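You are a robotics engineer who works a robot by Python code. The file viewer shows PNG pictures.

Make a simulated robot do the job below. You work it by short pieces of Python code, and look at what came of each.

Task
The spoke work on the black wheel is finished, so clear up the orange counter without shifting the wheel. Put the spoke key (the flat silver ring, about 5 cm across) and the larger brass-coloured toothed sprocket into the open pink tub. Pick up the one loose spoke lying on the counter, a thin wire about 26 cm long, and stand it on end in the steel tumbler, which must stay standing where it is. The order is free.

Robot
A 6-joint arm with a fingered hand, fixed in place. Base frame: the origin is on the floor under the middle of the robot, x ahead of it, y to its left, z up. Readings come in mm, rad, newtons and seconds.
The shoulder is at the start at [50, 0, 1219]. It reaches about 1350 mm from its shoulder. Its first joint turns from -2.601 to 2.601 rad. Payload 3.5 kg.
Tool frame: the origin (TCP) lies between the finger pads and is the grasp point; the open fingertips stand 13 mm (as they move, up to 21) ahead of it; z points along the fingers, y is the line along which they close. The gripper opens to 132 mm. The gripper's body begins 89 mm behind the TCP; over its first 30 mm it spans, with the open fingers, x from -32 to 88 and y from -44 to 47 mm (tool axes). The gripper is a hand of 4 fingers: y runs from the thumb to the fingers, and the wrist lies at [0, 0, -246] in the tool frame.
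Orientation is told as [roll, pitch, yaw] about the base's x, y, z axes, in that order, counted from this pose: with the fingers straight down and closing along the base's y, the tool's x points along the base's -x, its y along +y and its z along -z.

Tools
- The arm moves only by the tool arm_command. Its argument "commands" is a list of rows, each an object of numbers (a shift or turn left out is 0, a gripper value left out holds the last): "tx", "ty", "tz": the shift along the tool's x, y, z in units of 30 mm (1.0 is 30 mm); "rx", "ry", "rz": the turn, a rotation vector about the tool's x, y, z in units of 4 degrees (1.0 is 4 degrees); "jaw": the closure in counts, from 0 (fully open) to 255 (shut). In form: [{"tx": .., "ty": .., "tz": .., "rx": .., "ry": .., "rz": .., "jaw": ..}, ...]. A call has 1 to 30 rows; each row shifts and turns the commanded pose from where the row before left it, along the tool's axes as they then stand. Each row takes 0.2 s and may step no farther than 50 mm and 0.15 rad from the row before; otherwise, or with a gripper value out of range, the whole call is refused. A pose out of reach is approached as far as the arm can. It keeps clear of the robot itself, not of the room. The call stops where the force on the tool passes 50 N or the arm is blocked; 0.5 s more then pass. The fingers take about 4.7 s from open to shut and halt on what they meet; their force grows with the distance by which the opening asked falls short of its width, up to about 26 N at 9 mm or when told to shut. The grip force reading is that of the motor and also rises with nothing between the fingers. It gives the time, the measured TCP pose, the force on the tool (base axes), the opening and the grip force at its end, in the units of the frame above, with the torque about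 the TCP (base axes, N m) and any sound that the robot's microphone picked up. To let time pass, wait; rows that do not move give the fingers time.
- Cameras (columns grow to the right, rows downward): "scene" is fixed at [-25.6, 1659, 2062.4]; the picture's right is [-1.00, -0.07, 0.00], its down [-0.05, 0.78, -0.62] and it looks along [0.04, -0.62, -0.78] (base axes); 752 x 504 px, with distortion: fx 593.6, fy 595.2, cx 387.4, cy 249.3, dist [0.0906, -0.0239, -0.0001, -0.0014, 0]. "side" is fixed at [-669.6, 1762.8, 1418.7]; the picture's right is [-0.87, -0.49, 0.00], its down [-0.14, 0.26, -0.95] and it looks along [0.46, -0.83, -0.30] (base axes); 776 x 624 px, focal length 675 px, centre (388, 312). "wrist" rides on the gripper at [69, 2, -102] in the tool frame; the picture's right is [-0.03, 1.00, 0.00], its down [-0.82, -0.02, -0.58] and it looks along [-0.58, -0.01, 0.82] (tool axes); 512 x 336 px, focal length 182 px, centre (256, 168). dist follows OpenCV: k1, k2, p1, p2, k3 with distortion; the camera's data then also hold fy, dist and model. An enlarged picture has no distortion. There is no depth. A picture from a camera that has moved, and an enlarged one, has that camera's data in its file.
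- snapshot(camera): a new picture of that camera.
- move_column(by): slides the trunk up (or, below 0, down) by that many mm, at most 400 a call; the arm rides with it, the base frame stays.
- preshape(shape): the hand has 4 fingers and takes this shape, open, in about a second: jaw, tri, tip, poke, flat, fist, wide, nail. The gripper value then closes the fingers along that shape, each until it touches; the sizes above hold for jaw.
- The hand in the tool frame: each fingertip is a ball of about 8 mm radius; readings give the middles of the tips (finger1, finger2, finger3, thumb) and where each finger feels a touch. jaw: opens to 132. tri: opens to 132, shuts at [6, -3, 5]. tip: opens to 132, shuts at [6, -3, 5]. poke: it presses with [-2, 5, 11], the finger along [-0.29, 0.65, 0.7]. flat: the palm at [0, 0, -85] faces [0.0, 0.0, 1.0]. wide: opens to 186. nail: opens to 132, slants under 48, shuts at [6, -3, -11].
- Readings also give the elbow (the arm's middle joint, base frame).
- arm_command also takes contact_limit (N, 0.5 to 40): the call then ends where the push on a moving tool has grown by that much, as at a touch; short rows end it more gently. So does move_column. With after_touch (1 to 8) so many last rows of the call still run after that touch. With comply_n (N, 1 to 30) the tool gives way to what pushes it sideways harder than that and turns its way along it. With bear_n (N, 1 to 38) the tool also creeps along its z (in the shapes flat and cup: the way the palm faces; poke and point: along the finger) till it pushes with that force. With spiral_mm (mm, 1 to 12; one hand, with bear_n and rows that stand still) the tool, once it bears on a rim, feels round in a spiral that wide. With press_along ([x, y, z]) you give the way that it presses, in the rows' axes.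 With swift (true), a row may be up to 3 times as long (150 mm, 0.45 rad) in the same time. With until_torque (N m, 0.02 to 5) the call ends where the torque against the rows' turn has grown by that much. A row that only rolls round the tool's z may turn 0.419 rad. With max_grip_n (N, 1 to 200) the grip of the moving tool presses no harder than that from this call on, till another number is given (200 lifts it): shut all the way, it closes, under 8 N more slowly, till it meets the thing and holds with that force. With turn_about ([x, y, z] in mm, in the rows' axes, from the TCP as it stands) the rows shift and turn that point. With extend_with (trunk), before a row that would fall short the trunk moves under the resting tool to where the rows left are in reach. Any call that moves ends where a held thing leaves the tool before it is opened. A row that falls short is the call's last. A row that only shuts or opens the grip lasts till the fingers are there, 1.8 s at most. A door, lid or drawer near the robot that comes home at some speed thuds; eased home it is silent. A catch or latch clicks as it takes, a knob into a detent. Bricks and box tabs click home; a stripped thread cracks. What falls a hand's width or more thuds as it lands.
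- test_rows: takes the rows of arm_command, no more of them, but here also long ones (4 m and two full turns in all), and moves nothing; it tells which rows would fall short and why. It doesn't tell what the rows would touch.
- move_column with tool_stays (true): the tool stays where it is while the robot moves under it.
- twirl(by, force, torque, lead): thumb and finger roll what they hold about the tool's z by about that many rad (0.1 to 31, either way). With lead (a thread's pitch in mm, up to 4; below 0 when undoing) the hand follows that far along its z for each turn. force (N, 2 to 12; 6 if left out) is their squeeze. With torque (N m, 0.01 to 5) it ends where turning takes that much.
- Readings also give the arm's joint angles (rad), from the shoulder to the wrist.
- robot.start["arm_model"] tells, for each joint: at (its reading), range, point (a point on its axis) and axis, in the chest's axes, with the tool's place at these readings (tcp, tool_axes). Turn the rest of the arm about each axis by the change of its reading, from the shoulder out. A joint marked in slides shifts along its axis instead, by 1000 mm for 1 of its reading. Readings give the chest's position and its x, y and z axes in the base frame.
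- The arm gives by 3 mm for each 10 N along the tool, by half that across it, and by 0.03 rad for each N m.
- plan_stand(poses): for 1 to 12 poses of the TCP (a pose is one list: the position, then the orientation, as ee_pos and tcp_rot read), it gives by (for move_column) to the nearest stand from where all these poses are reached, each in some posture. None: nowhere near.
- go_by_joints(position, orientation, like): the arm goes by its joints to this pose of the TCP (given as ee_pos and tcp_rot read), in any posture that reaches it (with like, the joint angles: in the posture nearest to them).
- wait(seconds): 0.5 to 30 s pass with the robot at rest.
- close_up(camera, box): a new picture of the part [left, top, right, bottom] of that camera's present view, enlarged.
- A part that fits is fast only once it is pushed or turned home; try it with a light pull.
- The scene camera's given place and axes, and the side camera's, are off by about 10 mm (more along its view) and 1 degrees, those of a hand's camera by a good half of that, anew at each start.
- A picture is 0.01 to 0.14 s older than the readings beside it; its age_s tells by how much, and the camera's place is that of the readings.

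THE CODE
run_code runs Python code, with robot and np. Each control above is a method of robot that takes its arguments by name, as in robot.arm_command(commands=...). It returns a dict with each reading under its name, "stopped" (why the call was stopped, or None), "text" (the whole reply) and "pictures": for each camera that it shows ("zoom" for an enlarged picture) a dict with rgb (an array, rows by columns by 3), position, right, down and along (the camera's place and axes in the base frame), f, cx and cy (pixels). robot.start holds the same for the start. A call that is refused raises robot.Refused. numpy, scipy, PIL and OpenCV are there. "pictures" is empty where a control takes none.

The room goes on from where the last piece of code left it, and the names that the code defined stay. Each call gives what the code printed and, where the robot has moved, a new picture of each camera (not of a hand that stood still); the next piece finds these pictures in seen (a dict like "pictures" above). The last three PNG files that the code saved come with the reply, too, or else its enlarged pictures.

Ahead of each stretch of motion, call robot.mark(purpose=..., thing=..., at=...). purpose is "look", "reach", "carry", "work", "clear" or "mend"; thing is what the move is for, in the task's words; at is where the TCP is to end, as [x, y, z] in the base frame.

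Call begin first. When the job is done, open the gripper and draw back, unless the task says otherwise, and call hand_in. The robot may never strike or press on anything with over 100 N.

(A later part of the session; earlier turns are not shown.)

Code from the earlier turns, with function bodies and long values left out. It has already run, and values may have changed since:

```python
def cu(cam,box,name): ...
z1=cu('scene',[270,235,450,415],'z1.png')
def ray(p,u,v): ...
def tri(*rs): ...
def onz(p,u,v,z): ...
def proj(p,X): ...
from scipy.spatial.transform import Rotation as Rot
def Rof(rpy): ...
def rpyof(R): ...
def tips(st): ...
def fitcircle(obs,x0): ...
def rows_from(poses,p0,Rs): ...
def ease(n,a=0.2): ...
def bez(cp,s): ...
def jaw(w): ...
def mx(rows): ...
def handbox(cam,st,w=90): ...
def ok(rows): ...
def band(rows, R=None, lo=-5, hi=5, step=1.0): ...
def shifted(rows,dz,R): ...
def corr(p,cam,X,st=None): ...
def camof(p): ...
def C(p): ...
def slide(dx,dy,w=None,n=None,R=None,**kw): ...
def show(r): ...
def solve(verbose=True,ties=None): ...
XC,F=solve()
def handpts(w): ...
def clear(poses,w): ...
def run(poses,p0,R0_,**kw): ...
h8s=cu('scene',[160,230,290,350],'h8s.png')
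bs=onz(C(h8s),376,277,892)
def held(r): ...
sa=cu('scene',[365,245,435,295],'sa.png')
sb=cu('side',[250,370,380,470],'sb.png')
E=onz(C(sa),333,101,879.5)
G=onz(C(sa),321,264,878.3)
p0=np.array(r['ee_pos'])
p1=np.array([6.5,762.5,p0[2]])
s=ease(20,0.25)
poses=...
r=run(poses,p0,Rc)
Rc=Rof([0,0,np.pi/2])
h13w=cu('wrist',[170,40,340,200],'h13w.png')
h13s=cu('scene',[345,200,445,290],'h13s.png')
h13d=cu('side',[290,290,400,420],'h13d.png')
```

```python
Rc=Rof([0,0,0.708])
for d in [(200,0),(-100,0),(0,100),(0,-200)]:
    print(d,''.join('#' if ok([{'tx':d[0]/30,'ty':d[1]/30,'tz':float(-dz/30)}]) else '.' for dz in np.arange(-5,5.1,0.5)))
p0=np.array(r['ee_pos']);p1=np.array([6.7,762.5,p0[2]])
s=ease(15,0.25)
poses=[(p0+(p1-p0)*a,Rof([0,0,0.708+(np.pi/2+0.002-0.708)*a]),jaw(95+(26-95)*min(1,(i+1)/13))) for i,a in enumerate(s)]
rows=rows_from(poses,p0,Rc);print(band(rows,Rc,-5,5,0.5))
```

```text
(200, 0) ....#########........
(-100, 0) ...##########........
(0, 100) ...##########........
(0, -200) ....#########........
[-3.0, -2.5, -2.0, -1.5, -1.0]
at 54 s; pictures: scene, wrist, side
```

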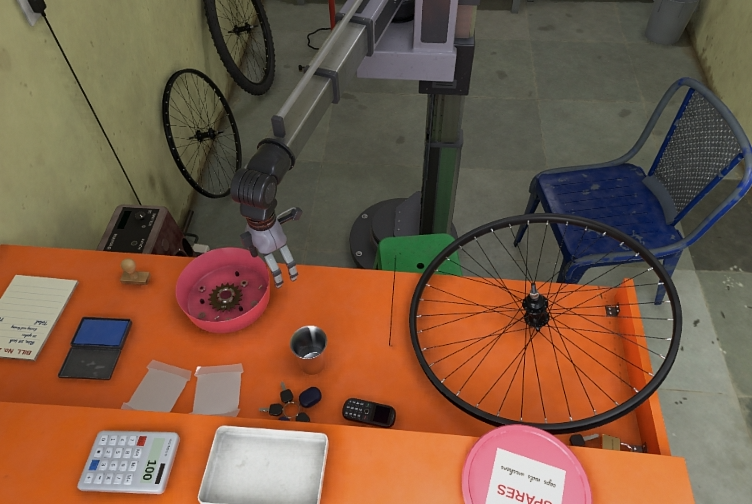

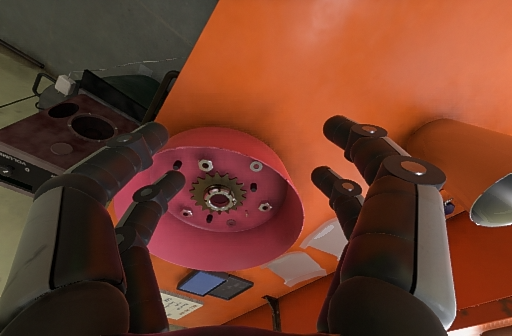

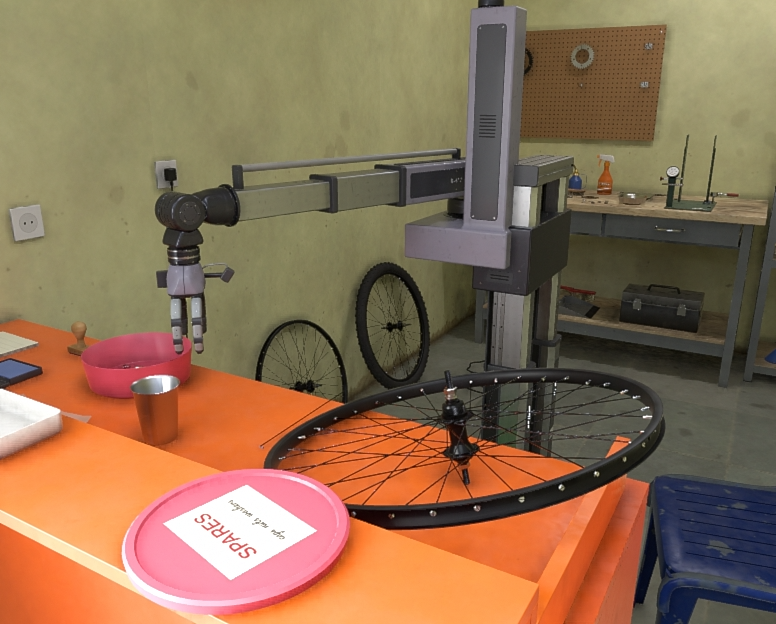

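```python
robot.mark(purpose='reach',thing='spoke',at=[6.5,763,880])
r=robot.arm_command(commands=shifted(rows,-2.2,Rc));show(r);st13=r
Rc=Rof([0,0,r['tcp_rot'][2]])
h13w=cu('wrist',[170,40,340,200],'h13w.png');h13s=cu('scene',[345,200,445,290],'h13s.png');h13d=cu('side',[290,290,400,420],'h13d.png')
print(proj(C(h13w),E),proj(C(h13w),G))
for t in tips(r): print(t,proj(C(h13s),t),proj(C(h13d),t),proj(C(h13w),t))
```

```text
t: 56.9
ee_pos: [7.3, 760.2, 981.4]
tcp_rot: [-0.004, -0.003, 1.574]
force: [0.4, 0.1, 0.5]
ft_torque: [-0.01, -0.03, 0.01]
grip_width: 26.9
gripper_force: 0.0
shape: jaw
fingertips: [[17.3, 20.8, 4.3], [-18.1, 21.3, 4.6], [-18.8, -20.9, 5.6], [17.9, -22.8, 5.6]]
joint angles: [-1.628, 0.0, 0.127, 0.154, -0.003, -1.569, -1.518]
trunk travel left (down, up): [-893.0, 77.0]
chest position: [0.9, -0.1, 1227.7]
stopped None
h13w.png (336, 512, 3) {'position': array([   5. ,  689.9, 1081.4]), 'right': array([-1.,  0., -0.]), 'down': array([0. , 0.8, 0.6]), 'along': array([ 0. ,  0.6, -0.8]), 'f': 383.0, 'cx': 258.1, 'cy': 268.8, 'age_s': 0.019}
h13s.png (503, 752, 3) {'position': array([ -25.6, 1659. , 2062.4]), 'right': array([-1. , -0.1,  0. ]), 'down': array([-0.1,  0.8, -0.6]), 'along': array([ 0. , -0.6, -0.8]), 'f': 3329.4, 'cx': 333.2, 'cy': 275.6, 'age_s': 0.051}
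h13d.png (624, 776, 3) {'position': array([-669.6, 1762.8, 1418.7]), 'right': array([-0.9, -0.5,  0. ]), 'down': array([-0.1,  0.3, -1. ]), 'along': array([ 0.5, -0.8, -0.3]), 'f': 3238.5, 'cx': 594.4, 'cy': 105.6, 'age_s': 0.104}
[244.7 107.7] [249.1 199.9]
[-13.4 742.8 977. ] [428.2 176. ] [423.4 270.5] [303.9 194.5]
[-14.  778.2 976.8] [425.7 240.3] [376.2 299. ] [301.7 289.9]
[ 28.2 779.1 975.9] [326. 238.] [284.4 282.8] [179.9 293.3]
[ 30.2 742.4 975.8] [327.  171.7] [331.9 254.2] [154.4 195.7]
at 57 s; pictures: scene, wrist, side, h13w.png, h13s.png, h13d.png
```

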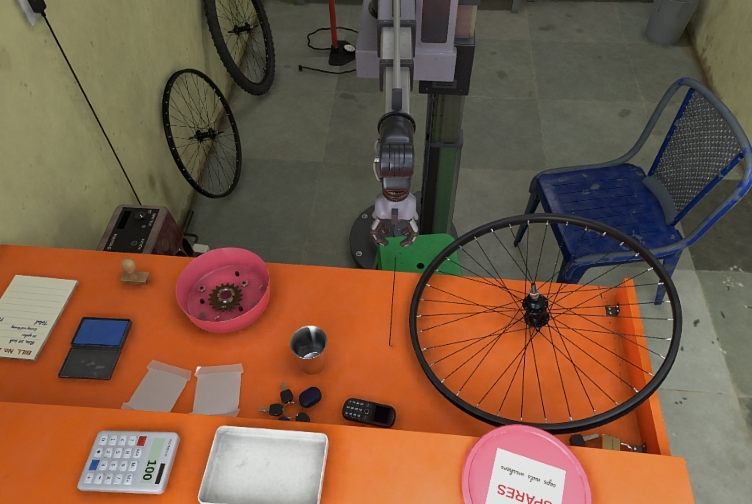

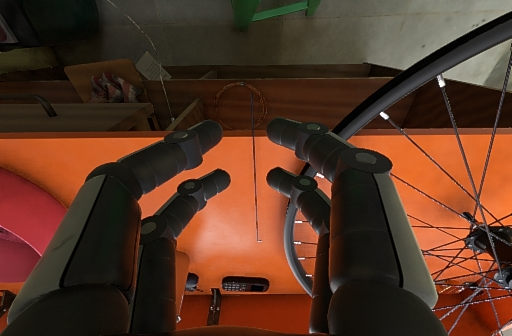

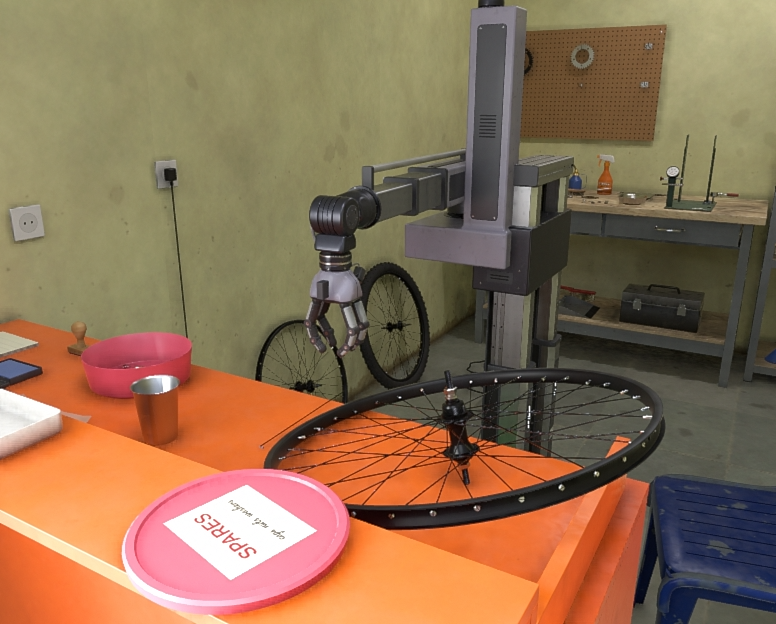

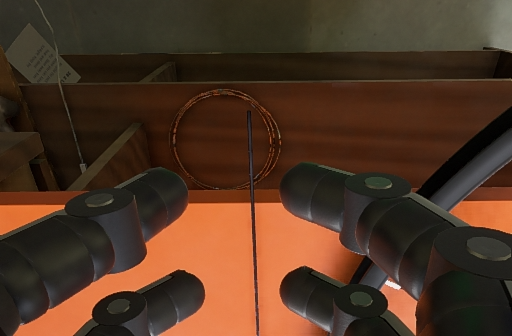

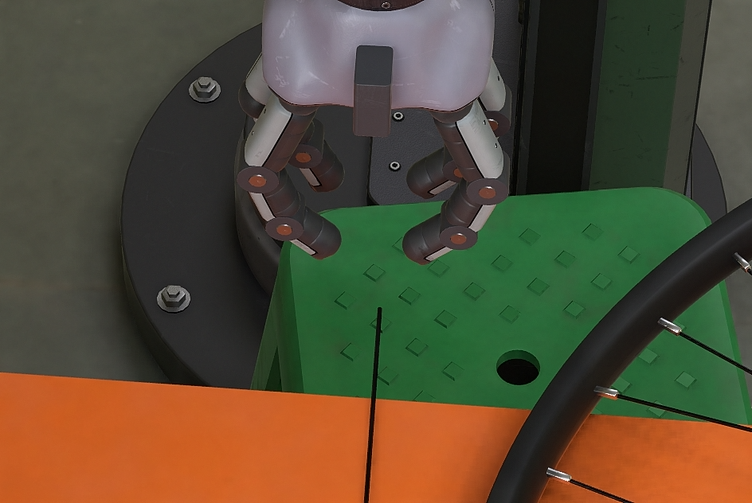

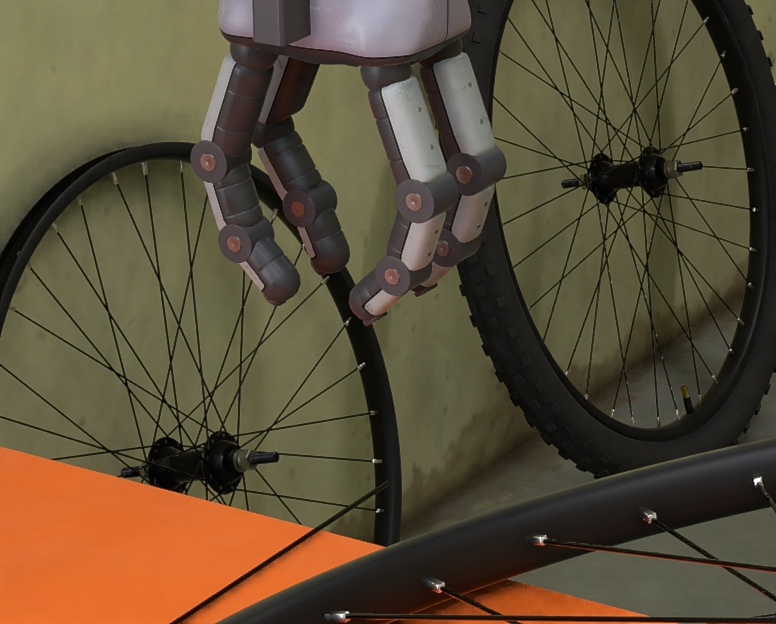

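```python
r=robot.move_column(by=-82);show(r);st14=r
h14w=cu('wrist',[190,105,310,205],'h14w.png');h14s=cu('scene',[360,235,430,290],'h14s.png');h14d=cu('side',[305,365,375,420],'h14d.png')
print(proj(C(h14w),E),proj(C(h14w),G))
for t in tips(r): print(t,proj(C(h14s),t),proj(C(h14d),t),proj(C(h14w),t))
```

```text
t: 58.2
ee_pos: [7.8, 759.6, 898.3]
tcp_rot: [-0.004, -0.003, 1.574]
force: [-0.2, -0.6, -0.3]
ft_torque: [-0.02, 0.02, -0.01]
grip_width: 26.7
gripper_force: 0.0
shape: jaw
fingertips: [[17.3, 20.8, 4.3], [-18.1, 21.3, 4.6], [-18.8, -20.9, 5.6], [17.9, -22.8, 5.6]]
joint angles: [-1.627, 0.0, 0.127, 0.154, -0.003, -1.569, -1.518]
trunk travel left (down, up): [-811.0, 159.0]
chest position: [0.2, -1.1, 1143.7]
stopped None
h14w.png (336, 512, 3) {'position': array([  6.1, 689.7, 999.1]), 'right': array([-1.,  0., -0.]), 'down': array([0. , 0.8, 0.6]), 'along': array([ 0. ,  0.6, -0.8]), 'f': 612.8, 'cx': 276.2, 'cy': 211.7, 'age_s': 0.031}
h14s.png (503, 752, 3) {'position': array([ -25.6, 1659. , 2062.4]), 'right': array([-1. , -0.1,  0. ]), 'down': array([-0.1,  0.8, -0.6]), 'along': array([ 0. , -0.6, -0.8]), 'f': 5444.3, 'cx': 306.0, 'cy': 130.9, 'age_s': 0.096}
h14d.png (624, 776, 3) {'position': array([-669.6, 1762.8, 1418.7]), 'right': array([-0.9, -0.5,  0. ]), 'down': array([-0.1,  0.3, -1. ]), 'along': array([ 0.5, -0.8, -0.3]), 'f': 7479.3, 'cx': 920.1, 'cy': -580.4, 'age_s': 0.082}
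[246.3  51.9] [257.6 245.2]
[-12.9 742.2 893.9] [452.8 161. ] [530.6 245.5] [350.2  88.7]
[-13.5 777.6 893.7] [448.6 264.4] [423.9 320.3] [346.2 241.5]
[ 28.7 778.5 892.8] [292.9 260.5] [216.1 276.8] [151.9 246.9]
[ 30.7 741.8 892.7] [294.5 154. ] [323.3 201.6] [111.8  90.5]
at 58 s; pictures: scene, wrist, side, h14w.png, h14s.png, h14d.png
```

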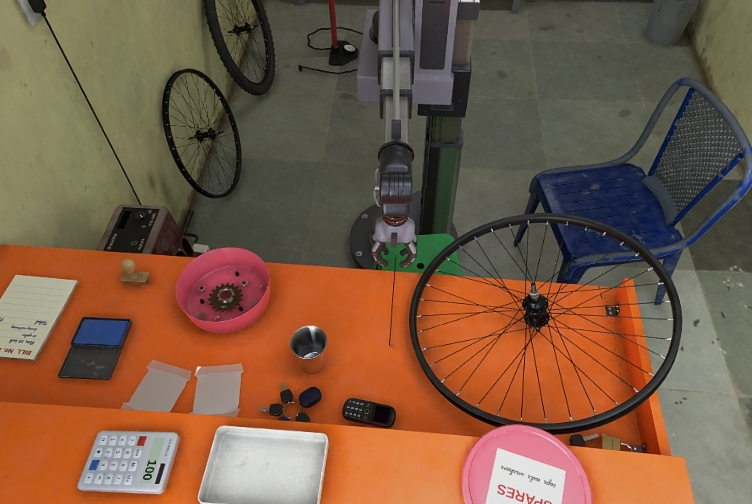

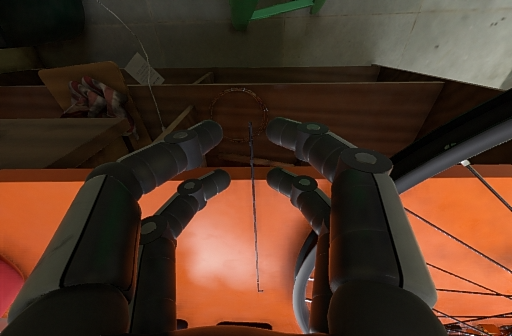

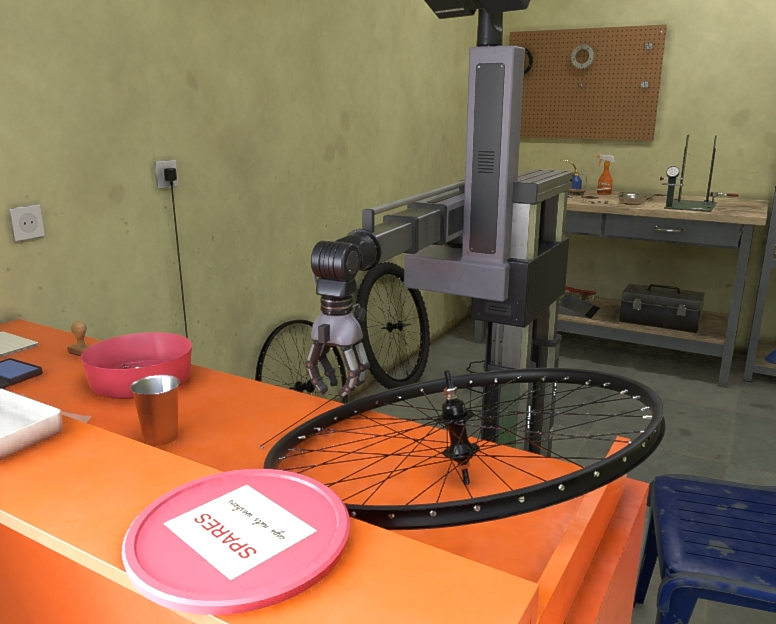

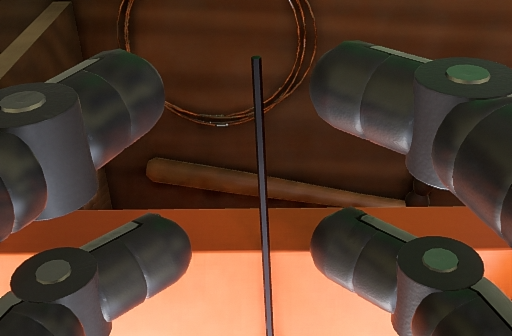

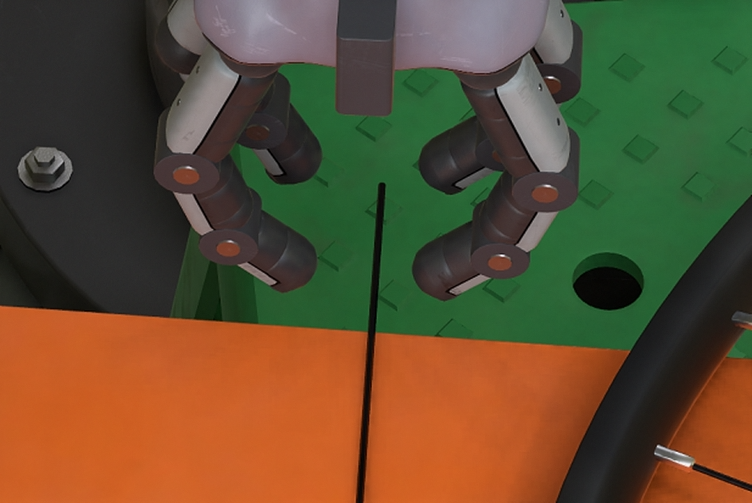

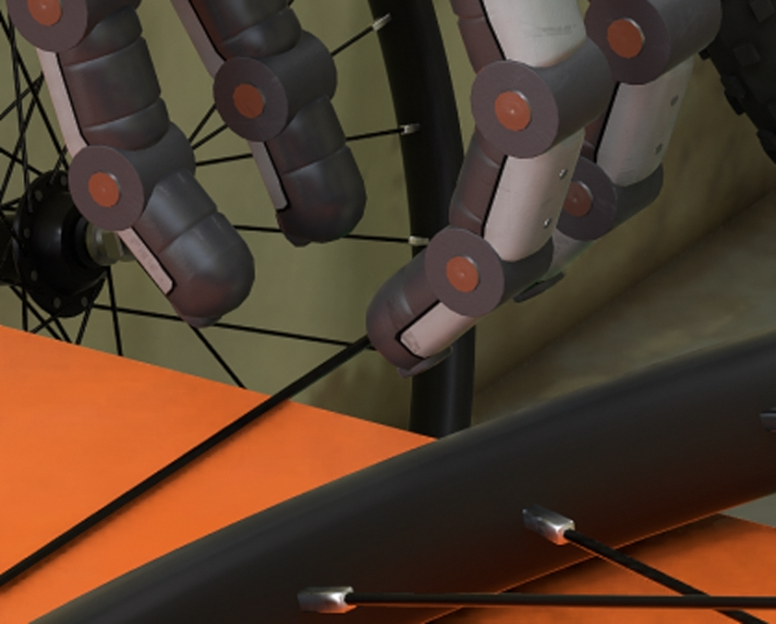

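```python
W=C(h14w)
Ew=onz(W,256,57,879.8);Gw=onz(W,265.5,250,878.6);Hw=onz(C(seen['wrist']),258.5,291,879.8)
print('wrist: end',Ew,'edge',Gw,'elbow',Hw)
print('tri wrist/wrist end',tri(ray(W,256,57),ray(C(h13w),249,111))[0],'wrist/scene',tri(ray(W,256,57),ray(C(h14s),382,184)))
for n,uv in zip(('f1','f2','f3','th'),[(356,85),(347,243),(154,248),(119,91)]): print(n,onz(W,*uv,893.2))
print('f2',tri(ray(C(h14s),443,268),ray(C(h14d),413,325))[0],'f3',tri(ray(C(h14s),287,261),ray(C(h14d),210,277))[0],'th',tri(ray(C(h14s),292,153),ray(C(h14d),321,200))[0])
print('fixed: end',tri(ray(C(sa),333,101),ray(C(sb),566,137))[0],'edge',tri(ray(C(sa),321,264),ray(C(sb),477,195))[0])
```

```text
wrist: end [  4.5 741.2 879.8] edge [  4.6 791.6 878.6] elbow [   4.3 1008.   879.8]
tri wrist/wrist end [  4.5 742.6 876.3] wrist/scene (array([  5.4, 741.1, 880.2]), [np.float64(0.9827836684715152), np.float64(0.9827836684715169)])
f1 [-14.  741.8 893.2]
f2 [-13.8 778.4 893.2]
f3 [ 28.2 778.5 893.2]
th [ 29.2 741.7 893.2]
f2 [-12.  778.6 892.9] f3 [ 30.2 778.4 892.3] th [ 31.3 741.6 892.8]
fixed: end [  6.4 741.  880.4] edge [  6.7 792.4 880.5]
at 58 s; pictures: none, as the robot has not moved
```

```python
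robot.mark(purpose='reach',thing='spoke',at=[5,763,885])
r=slide(-2.7,3.4,w=16,n=2);show(r)
r=robot.move_column(by=float(885.5-r['ee_pos'][2]),contact_limit=2);show(r);st15=r
h15w=cu('wrist',[190,105,310,205],'h15w.png');h15s=cu('scene',[360,235,430,290],'h15s.png');h15d=cu('side',[305,365,375,420],'h15d.png')
```

```text
band [-2.0, -1.0, 0.0, 1.0, 2.0]
t: 59.1
ee_pos: [7.3, 761.0, 899.6]
tcp_rot: [-0.004, -0.003, 1.574]
force: [0.5, -0.2, -0.7]
ft_torque: [0.02, 0.01, 0.02]
grip_width: 17.3
gripper_force: 0.0
shape: jaw
fingertips: [[17.8, 14.9, 5.6], [-17.9, 16.2, 5.6], [-17.5, -15.7, 5.4], [18.8, -15.8, 5.1]]
joint angles: [-1.63, 0.0, 0.127, 0.155, -0.003, -1.569, -1.515]
trunk travel left (down, up): [-811.0, 159.0]
chest position: [0.8, 0.5, 1145.2]
stopped None
t: 60.5
ee_pos: [5.6, 762.6, 884.9]
tcp_rot: [-0.004, -0.003, 1.574]
force: [-0.2, 0.1, 0.1]
ft_torque: [0.01, -0.01, -0.02]
grip_width: 16.8
gripper_force: 0.1
shape: jaw
fingertips: [[17.8, 14.9, 5.6], [-17.9, 16.2, 5.6], [-17.5, -15.7, 5.4], [18.8, -15.8, 5.1]]
joint angles: [-1.63, 0.0, 0.129, 0.155, -0.003, -1.569, -1.515]
trunk travel left (down, up): [-796.0, 174.0]
chest position: [-0.3, 0.0, 1130.3]
stopped None
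h15w.png (336, 512, 3) {'position': array([  3.6, 693.3, 986. ]), 'right': array([-1.,  0., -0.]), 'down': array([0. , 0.8, 0.6]), 'along': array([ 0. ,  0.6, -0.8]), 'f': 612.8, 'cx': 276.2, 'cy': 211.7, 'age_s': 0.04}
h15s.png (503, 752, 3) {'position': array([ -25.6, 1659. , 2062.4]), 'right': array([-1. , -0.1,  0. ]), 'down': array([-0.1,  0.8, -0.6]), 'along': array([ 0. , -0.6, -0.8]), 'f': 5444.3, 'cx': 306.0, 'cy': 130.9, 'age_s': 0.072}
h15d.png (624, 776, 3) {'position': array([-669.6, 1762.8, 1418.7]), 'right': array([-0.9, -0.5,  0. ]), 'down': array([-0.1,  0.3, -1. ]), 'along': array([ 0.5, -0.8, -0.3]), 'f': 7479.3, 'cx': 920.1, 'cy': -580.4, 'age_s': 0.058}
at 60 s; pictures: scene, wrist, side, h15w.png, h15s.png, h15d.png
```

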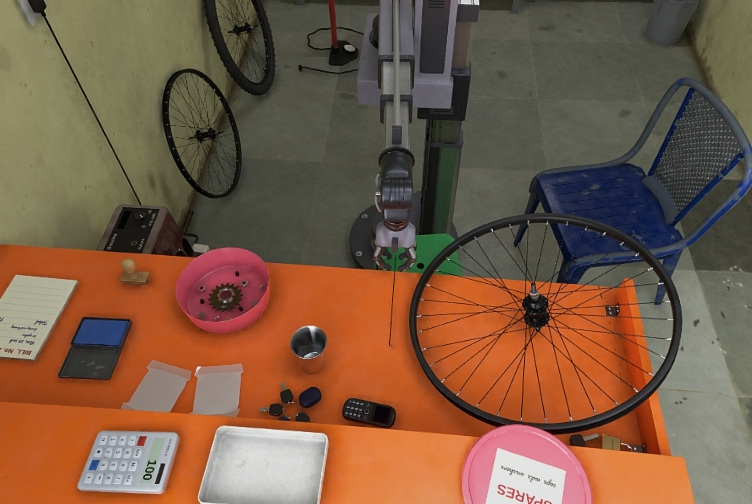

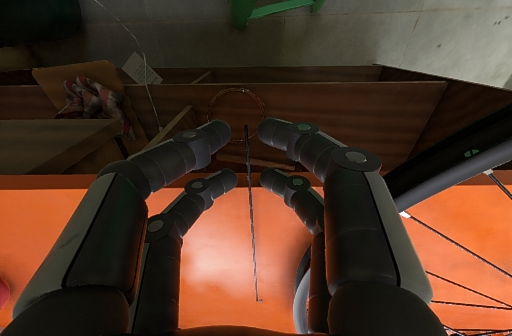

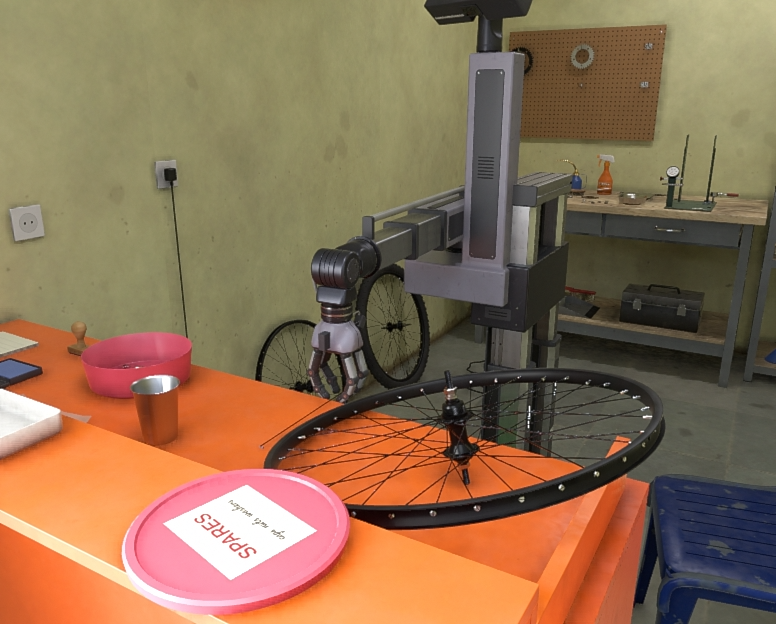

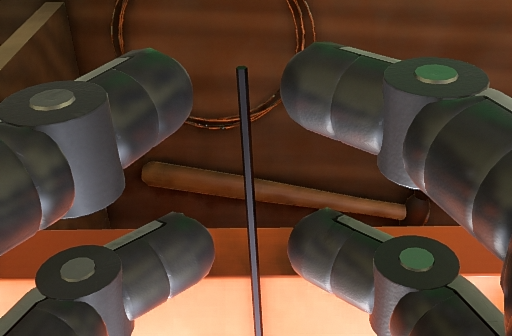

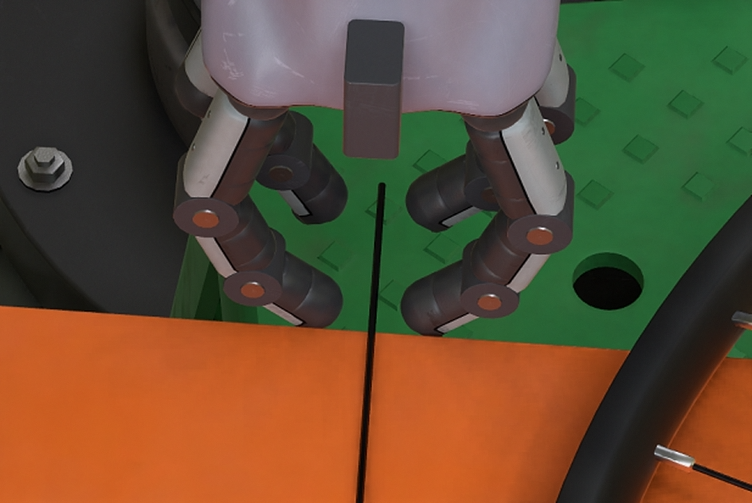

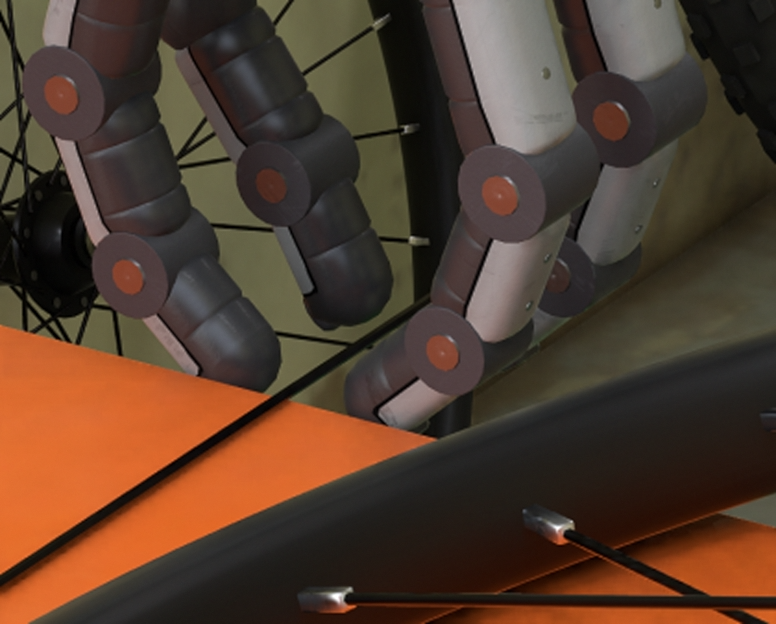

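```python
r=robot.arm_command(commands=[{'jaw':255}],max_grip_n=15);show(r)
h16w=cu('wrist',[190,105,310,205],'h16w.png');h16s=cu('scene',[340,235,450,360],'h16s.png');h16d=cu('side',[250,365,380,465],'h16d.png')
```

```text
t: 62.0
ee_pos: [5.6, 762.5, 885.1]
tcp_rot: [-0.004, -0.003, 1.574]
force: [-0.7, -0.5, 0.3]
mean force: [0.13, 0.0, 0.16]
ft_torque: [0.01, 0.0, -0.03]
grip_width: 0.0
gripper_force: 14.6
shape: jaw
fingertips: [[18.1, 6.2, 4.7], [-17.8, 6.7, 3.9], [-17.7, -4.4, 4.1], [17.1, -4.9, 4.8]]
touch: [[18.7, 1.1, 5.0], [-18.0, 1.9, 4.3], [-17.7, -0.3, 4.8], [18.0, 0.0, 4.8]]
joint angles: [-1.63, 0.0, 0.129, 0.155, -0.003, -1.569, -1.515]
trunk travel left (down, up): [-796.0, 174.0]
chest position: [-0.3, 0.0, 1130.4]
stopped None
h16w.png (336, 512, 3) {'position': array([  3.6, 693.2, 986.2]), 'right': array([-1.,  0., -0.]), 'down': array([0. , 0.8, 0.6]), 'along': array([ 0. ,  0.6, -0.8]), 'f': 612.8, 'cx': 276.2, 'cy': 211.7, 'age_s': 0.042}
h16s.png (503, 752, 3) {'position': array([ -25.6, 1659. , 2062.4]), 'right': array([-1. , -0.1,  0. ]), 'down': array([-0.1,  0.8, -0.6]), 'along': array([ 0. , -0.6, -0.8]), 'f': 2402.6, 'cx': 345.2, 'cy': 57.7, 'age_s': 0.107}
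h16d.png (624, 776, 3) {'position': array([-669.6, 1762.8, 1418.7]), 'right': array([-0.9, -0.5,  0. ]), 'down': array([-0.1,  0.3, -1. ]), 'along': array([ 0.5, -0.8, -0.3]), 'f': 4027.3, 'cx': 823.8, 'cy': -302.8, 'age_s': 0.094}
at 62 s; pictures: scene, wrist, side, h16w.png, h16s.png, h16d.png
```

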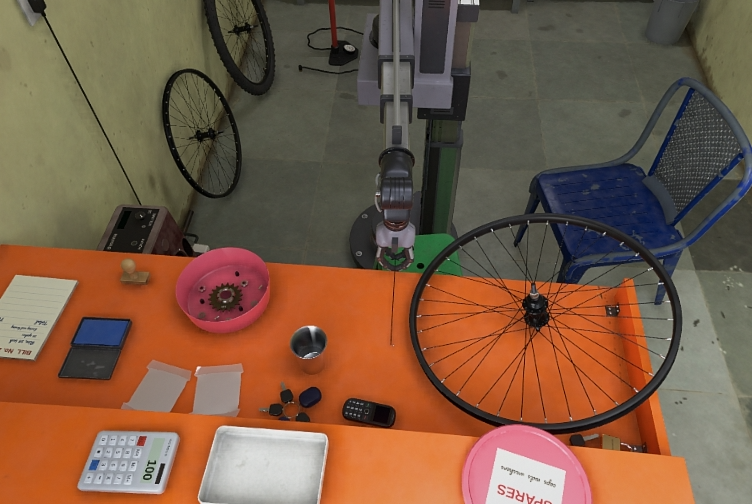

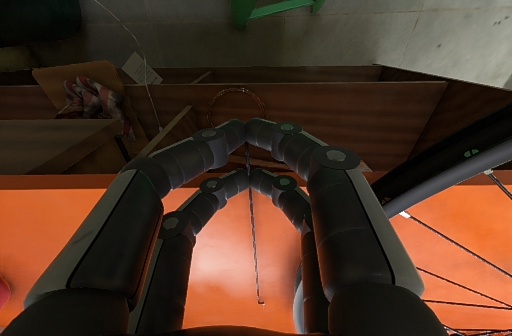

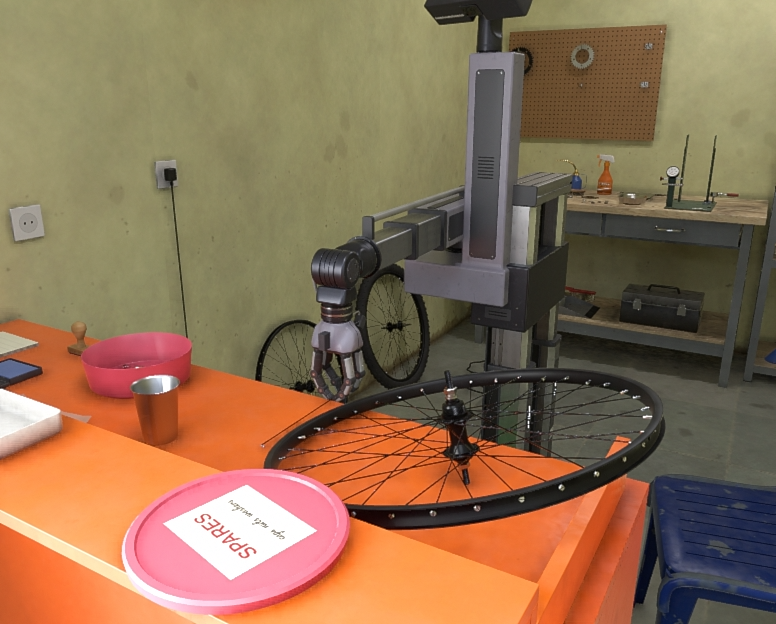

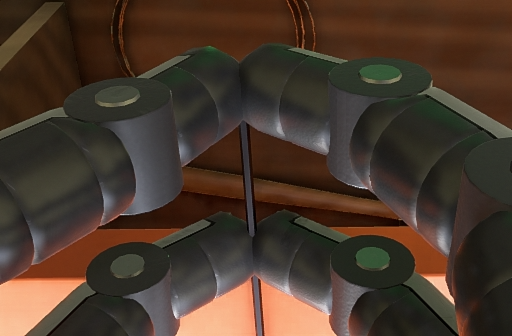

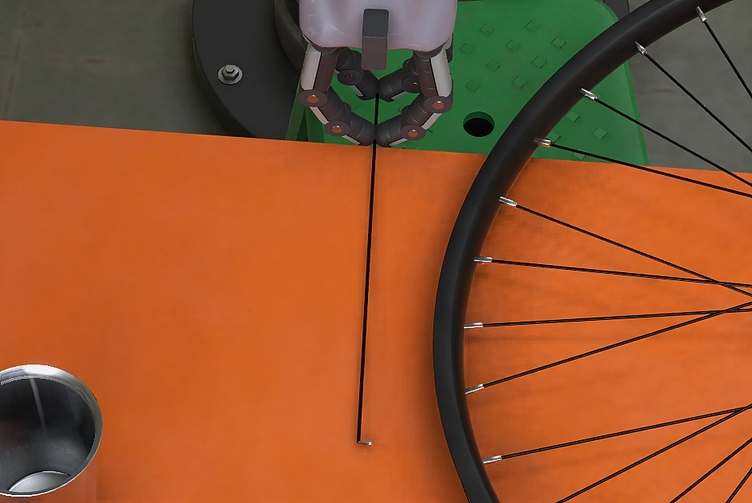

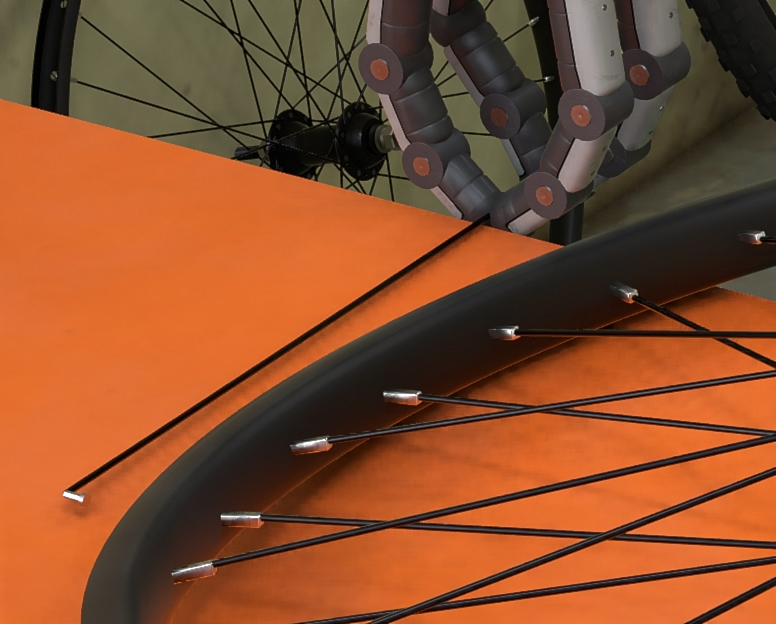

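```python
robot.mark(purpose='carry',thing='spoke',at=[224,1056,1115])
r=robot.move_column(by=12,contact_limit=15);show(r)
w=robot.snapshot(camera='wrist')['pictures']['wrist']
h17d=cu('side',[250,365,380,465],'h17d.png')
tz=[t[2] for t in r['touch'] if t is not None]
if r['stopped'] is None and len(tz)==4 and max(abs(a-4.7) for a in tz)<2:
    r=robot.move_column(by=139);show(r)
st18=r
h18s=cu('scene',[340,195,450,335],'h18s.png');h18d=cu('side',[235,290,375,400],'h18d.png')
```

```text
t: 63.2
ee_pos: [5.2, 764.0, 896.6]
tcp_rot: [-0.004, -0.003, 1.574]
force: [0.3, 0.2, 0.7]
ft_torque: [-0.05, 0.01, 0.02]
grip_width: 0.0
gripper_force: 15.0
shape: jaw
fingertips: [[18.4, 6.9, 4.8], [-17.8, 6.7, 3.9], [-17.7, -4.4, 4.1], [17.1, -4.9, 4.8]]
touch: [[18.0, 1.9, 5.3], [-18.6, 2.1, 4.1], [-17.5, 0.3, 4.9], [17.7, -0.4, 4.8]]
joint angles: [-1.63, 0.0, 0.129, 0.155, -0.003, -1.569, -1.515]
trunk travel left (down, up): [-808.0, 162.0]
chest position: [0.7, 0.7, 1143.7]
stopped None
h17d.png (624, 776, 3) {'position': array([-669.6, 1762.8, 1418.7]), 'right': array([-0.9, -0.5,  0. ]), 'down': array([-0.1,  0.3, -1. ]), 'along': array([ 0.5, -0.8, -0.3]), 'f': 4027.3, 'cx': 823.8, 'cy': -302.8, 'age_s': 0.079}
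t: 65.2
ee_pos: [5.8, 762.3, 1036.6]
tcp_rot: [-0.004, -0.003, 1.574]
force: [0.4, 0.1, 0.3]
ft_torque: [0.0, -0.01, -0.02]
grip_width: 0.0
gripper_force: 15.2
shape: jaw
fingertips: [[18.4, 6.9, 4.8], [-17.8, 6.7, 3.9], [-17.7, -4.4, 4.1], [17.1, -4.9, 4.8]]
touch: [[18.1, 1.9, 5.3], [-17.6, 2.0, 4.4], [-17.8, 0.1, 5.4], [17.2, 0.2, 4.7]]
joint angles: [-1.63, 0.0, 0.129, 0.155, -0.003, -1.569, -1.515]
trunk travel left (down, up): [-947.0, 23.0]
chest position: [0.4, -0.2, 1284.0]
stopped None
h18s.png (503, 752, 3) {'position': array([ -25.6, 1659. , 2062.4]), 'right': array([-1. , -0.1,  0. ]), 'down': array([-0.1,  0.8, -0.6]), 'along': array([ 0. , -0.6, -0.8]), 'f': 2144.1, 'cx': 348.5, 'cy': 195.3, 'age_s': 0.071}
h18d.png (624, 776, 3) {'position': array([-669.6, 1762.8, 1418.7]), 'right': array([-0.9, -0.5,  0. ]), 'down': array([-0.1,  0.3, -1. ]), 'along': array([ 0.5, -0.8, -0.3]), 'f': 3739.7, 'cx': 848.1, 'cy': 129.1, 'age_s': 0.058}
at 65 s; pictures: scene, wrist, side, h17d.png, h18s.png, h18d.png
```

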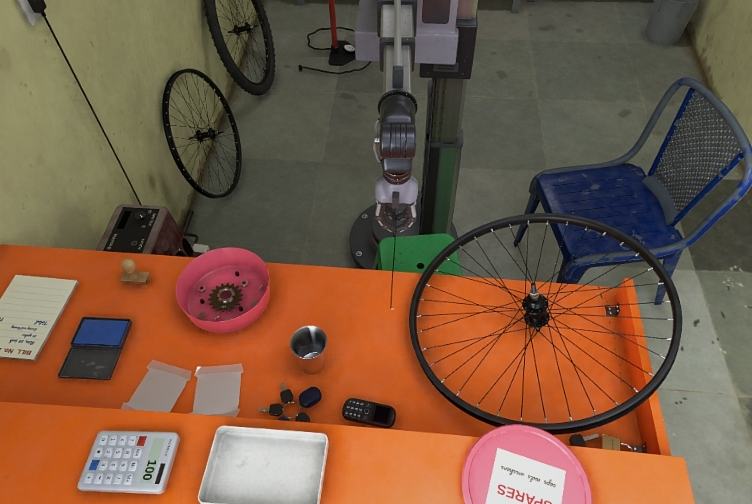

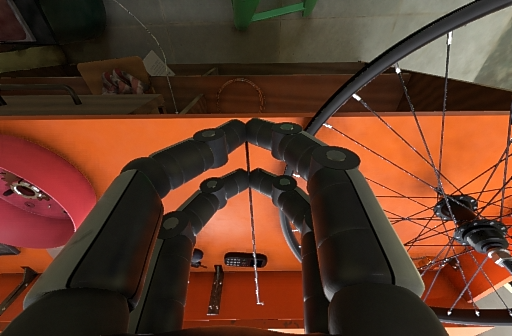

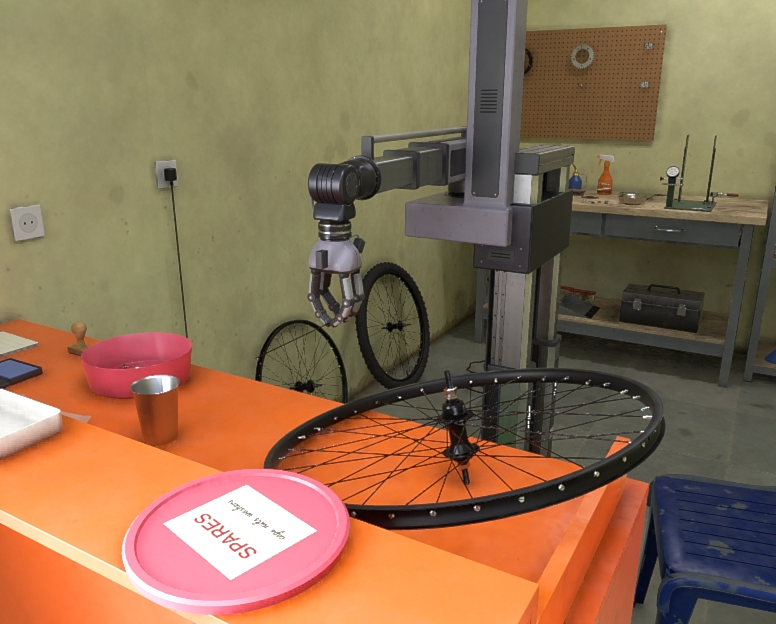

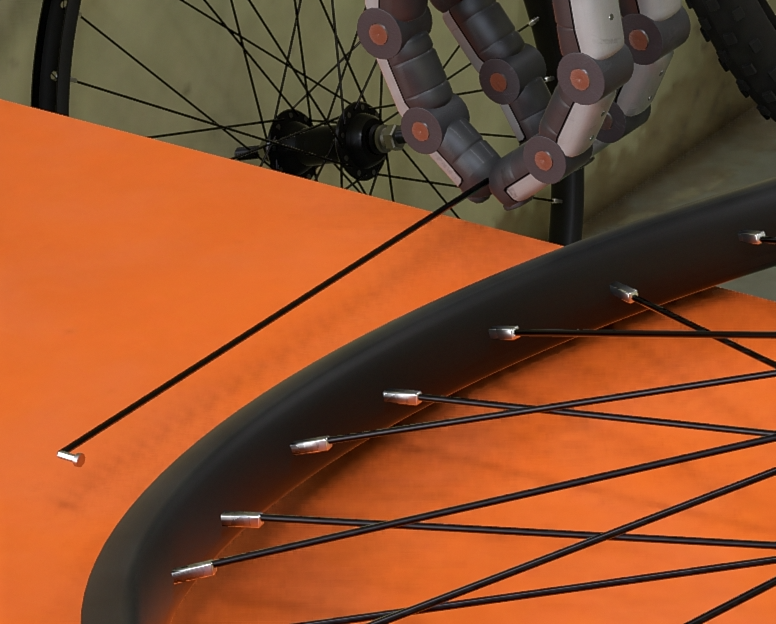

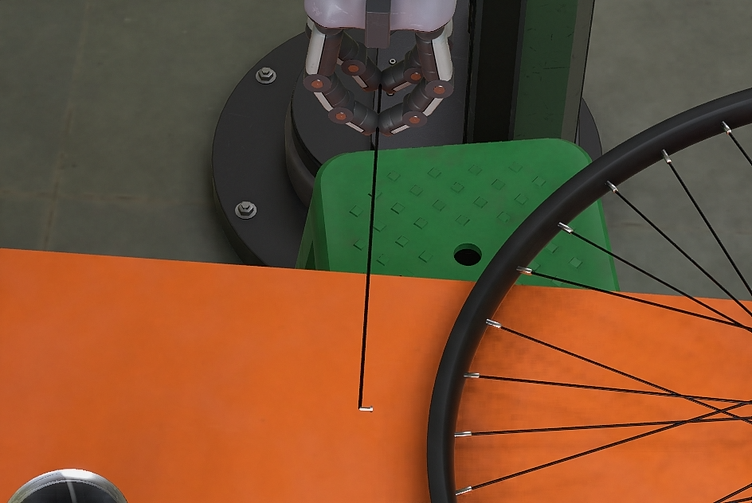

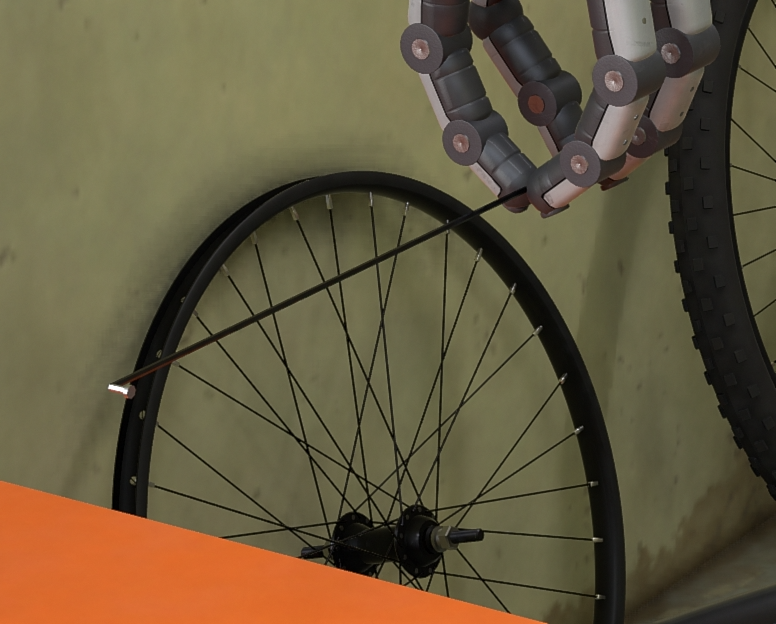

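```python
Hd,e=tri(ray(C(h18s),360,408),ray(C(h18d),111,386));print(Hd,e)
Rm=Rof(st18['tcp_rot']);p0=np.array(st18['ee_pos']);Ht=Rm.T@(Hd-p0);print('head in tool',Ht)
Rg=Rof([0,0,1.574]);L=246.4
W0=p0-L*Rg[:,2]
PH=np.radians(79)
def Rsw(phi,psi): return Rot.from_euler('y',-phi).as_matrix()@Rot.from_euler('z',psi).as_matrix()@Rg
psi1=np.pi/2-0.003-np.arctan2(Ht[1],-Ht[0])
Rf=Rsw(PH,psi1)
tipgoal=np.array([F['tum'][0]+7,F['tum'][1]+2])
off=Rf@(Ht+[0,0,L]);W1=np.r_[tipgoal-off[:2],W0[2]];print('wrist',W0,W1,'tip',W1+off,'tcp',W1+L*Rf[:,2])
s=ease(28,0.2);poses=[]
for a in s:
    R=Rsw(PH*(1-(1-a)**1.7),psi1*a**1.4);Wp=W0+(W1-W0)*a
    poses.append((Wp+L*R[:,2],R))
T=np.array([p+R@Ht for p,R in poses]);print(T[::3],T[:,2].min())
print(mx(rows_from(poses,p0,Rg)))
def centre_path(poses,p0,R0_,knots):
    zs=[];ks=[]
    for k in knots:
        good=[];base=zs[-1] if zs else 0
        for dz in base+np.arange(-4,4.1,0.5):
            c=np.interp(np.arange(k+1),ks+[k],zs+[dz])
            if ok(rows_from([(q[0]+[0,0,c[i]],)+tuple(q[1:]) for i,q in enumerate(poses[:k+1])],p0,R0_)): good.append(dz)
        print(k,np.array(good))
        ks.append(k);zs.append(float(np.mean(good)))
    return np.interp(np.arange(len(poses)),ks,zs)
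cz=centre_path(poses,p0,Rg,[3,8,13,18,24])
print(cz)
```

```text
[   3.8 1001.4 1037.1] [np.float64(0.08637686958220538), np.float64(0.0863768695820212)]
head in tool [-239.1    1.2    0.2]
wrist [   5.8  762.3 1283. ] [ -18.3 1058.  1283. ] tip [ 178.2 1058.  1001.2] tcp [ 223.6 1058.  1236. ]
[[   6.8 1003.1 1036.4]
 [  37.4 1026.  1038.3]
 [  69.4 1058.9 1042.2]
 [  91.7 1085.9 1041.2]
 [ 110.6 1103.8 1033.7]
 [ 129.8 1110.9 1022.3]
 [ 149.6 1106.4 1010.9]
 [ 167.1 1091.1 1003.1]
 [ 177.3 1069.  1001. ]
 [ 178.2 1058.  1001.2]] 1000.9500531123022
(np.float64(24.04587945317827), np.float64(0.09724494468843536))
3 [-2.  -1.5 -1.  -0.5  0.   0.5  1.   1.5  2. ]
8 [-2.  -1.5 -1.  -0.5  0.   0.5  1.   1.5  2.   2.5  3.   3.5]
13 [-3.2 -2.8 -2.2 -1.8 -1.2 -0.8 -0.2  0.2  0.8  1.2  1.8  2.2]
18 [-4.5 -4.  -3.5 -3.  -2.5 -2.  -1.5 -1.  -0.5  0.   0.5  1.   1.5  2.
  2.5  3. ]
24 [-4.8 -4.2 -3.8 -3.2 -2.8 -2.2 -1.8 -1.2 -0.8 -0.2  0.2  0.8  1.2  1.8
  2.2  2.8]
[ 0.   0.   0.   0.   0.1  0.3  0.4  0.6  0.8  0.5  0.2  0.  -0.2 -0.5
 -0.6 -0.6 -0.7 -0.7 -0.8 -0.8 -0.8 -0.9 -0.9 -1.  -1.  -1.  -1.  -1. ]
at 65 s; pictures: scene, wrist, side
```

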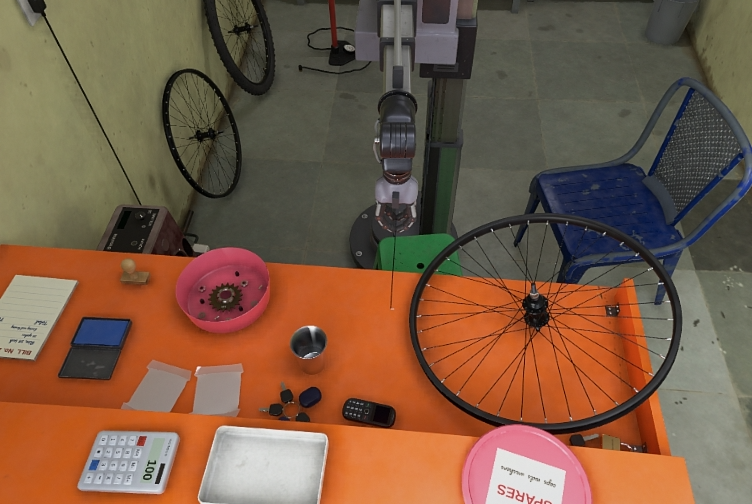

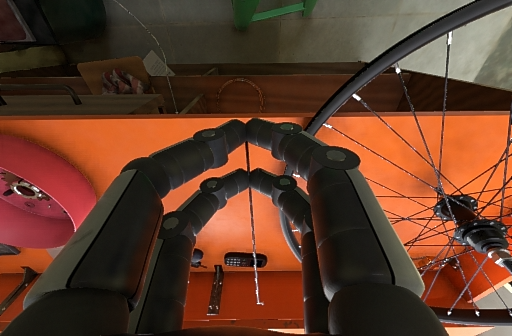

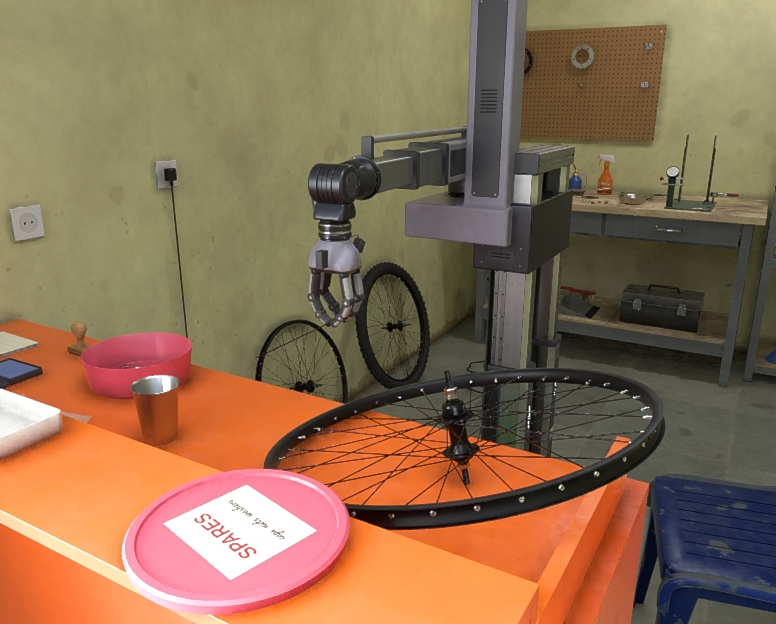

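```python
cz=np.linspace(-0.3,-1.0,len(poses))
rows=rows_from([(q[0]+[0,0,cz[i]],q[1]) for i,q in enumerate(poses)],p0,Rg)
assert ok(rows)
robot.mark(purpose='carry',thing='spoke',at=[224,1058,1118])
r=robot.arm_command(commands=rows);show(r);st19=r
h19s=cu('scene',[235,235,375,380],'h19s.png');h19d=cu('side',[80,220,240,450],'h19d.png');h19w=cu('wrist',[200,250,320,336],'h19w.png')
```

```text
Traceback (most recent call last):
  File "code45", line 3, in <module>
    assert ok(rows)
           ~~^^^^^^
AssertionError
at 65 s; pictures: scene, wrist, side
```

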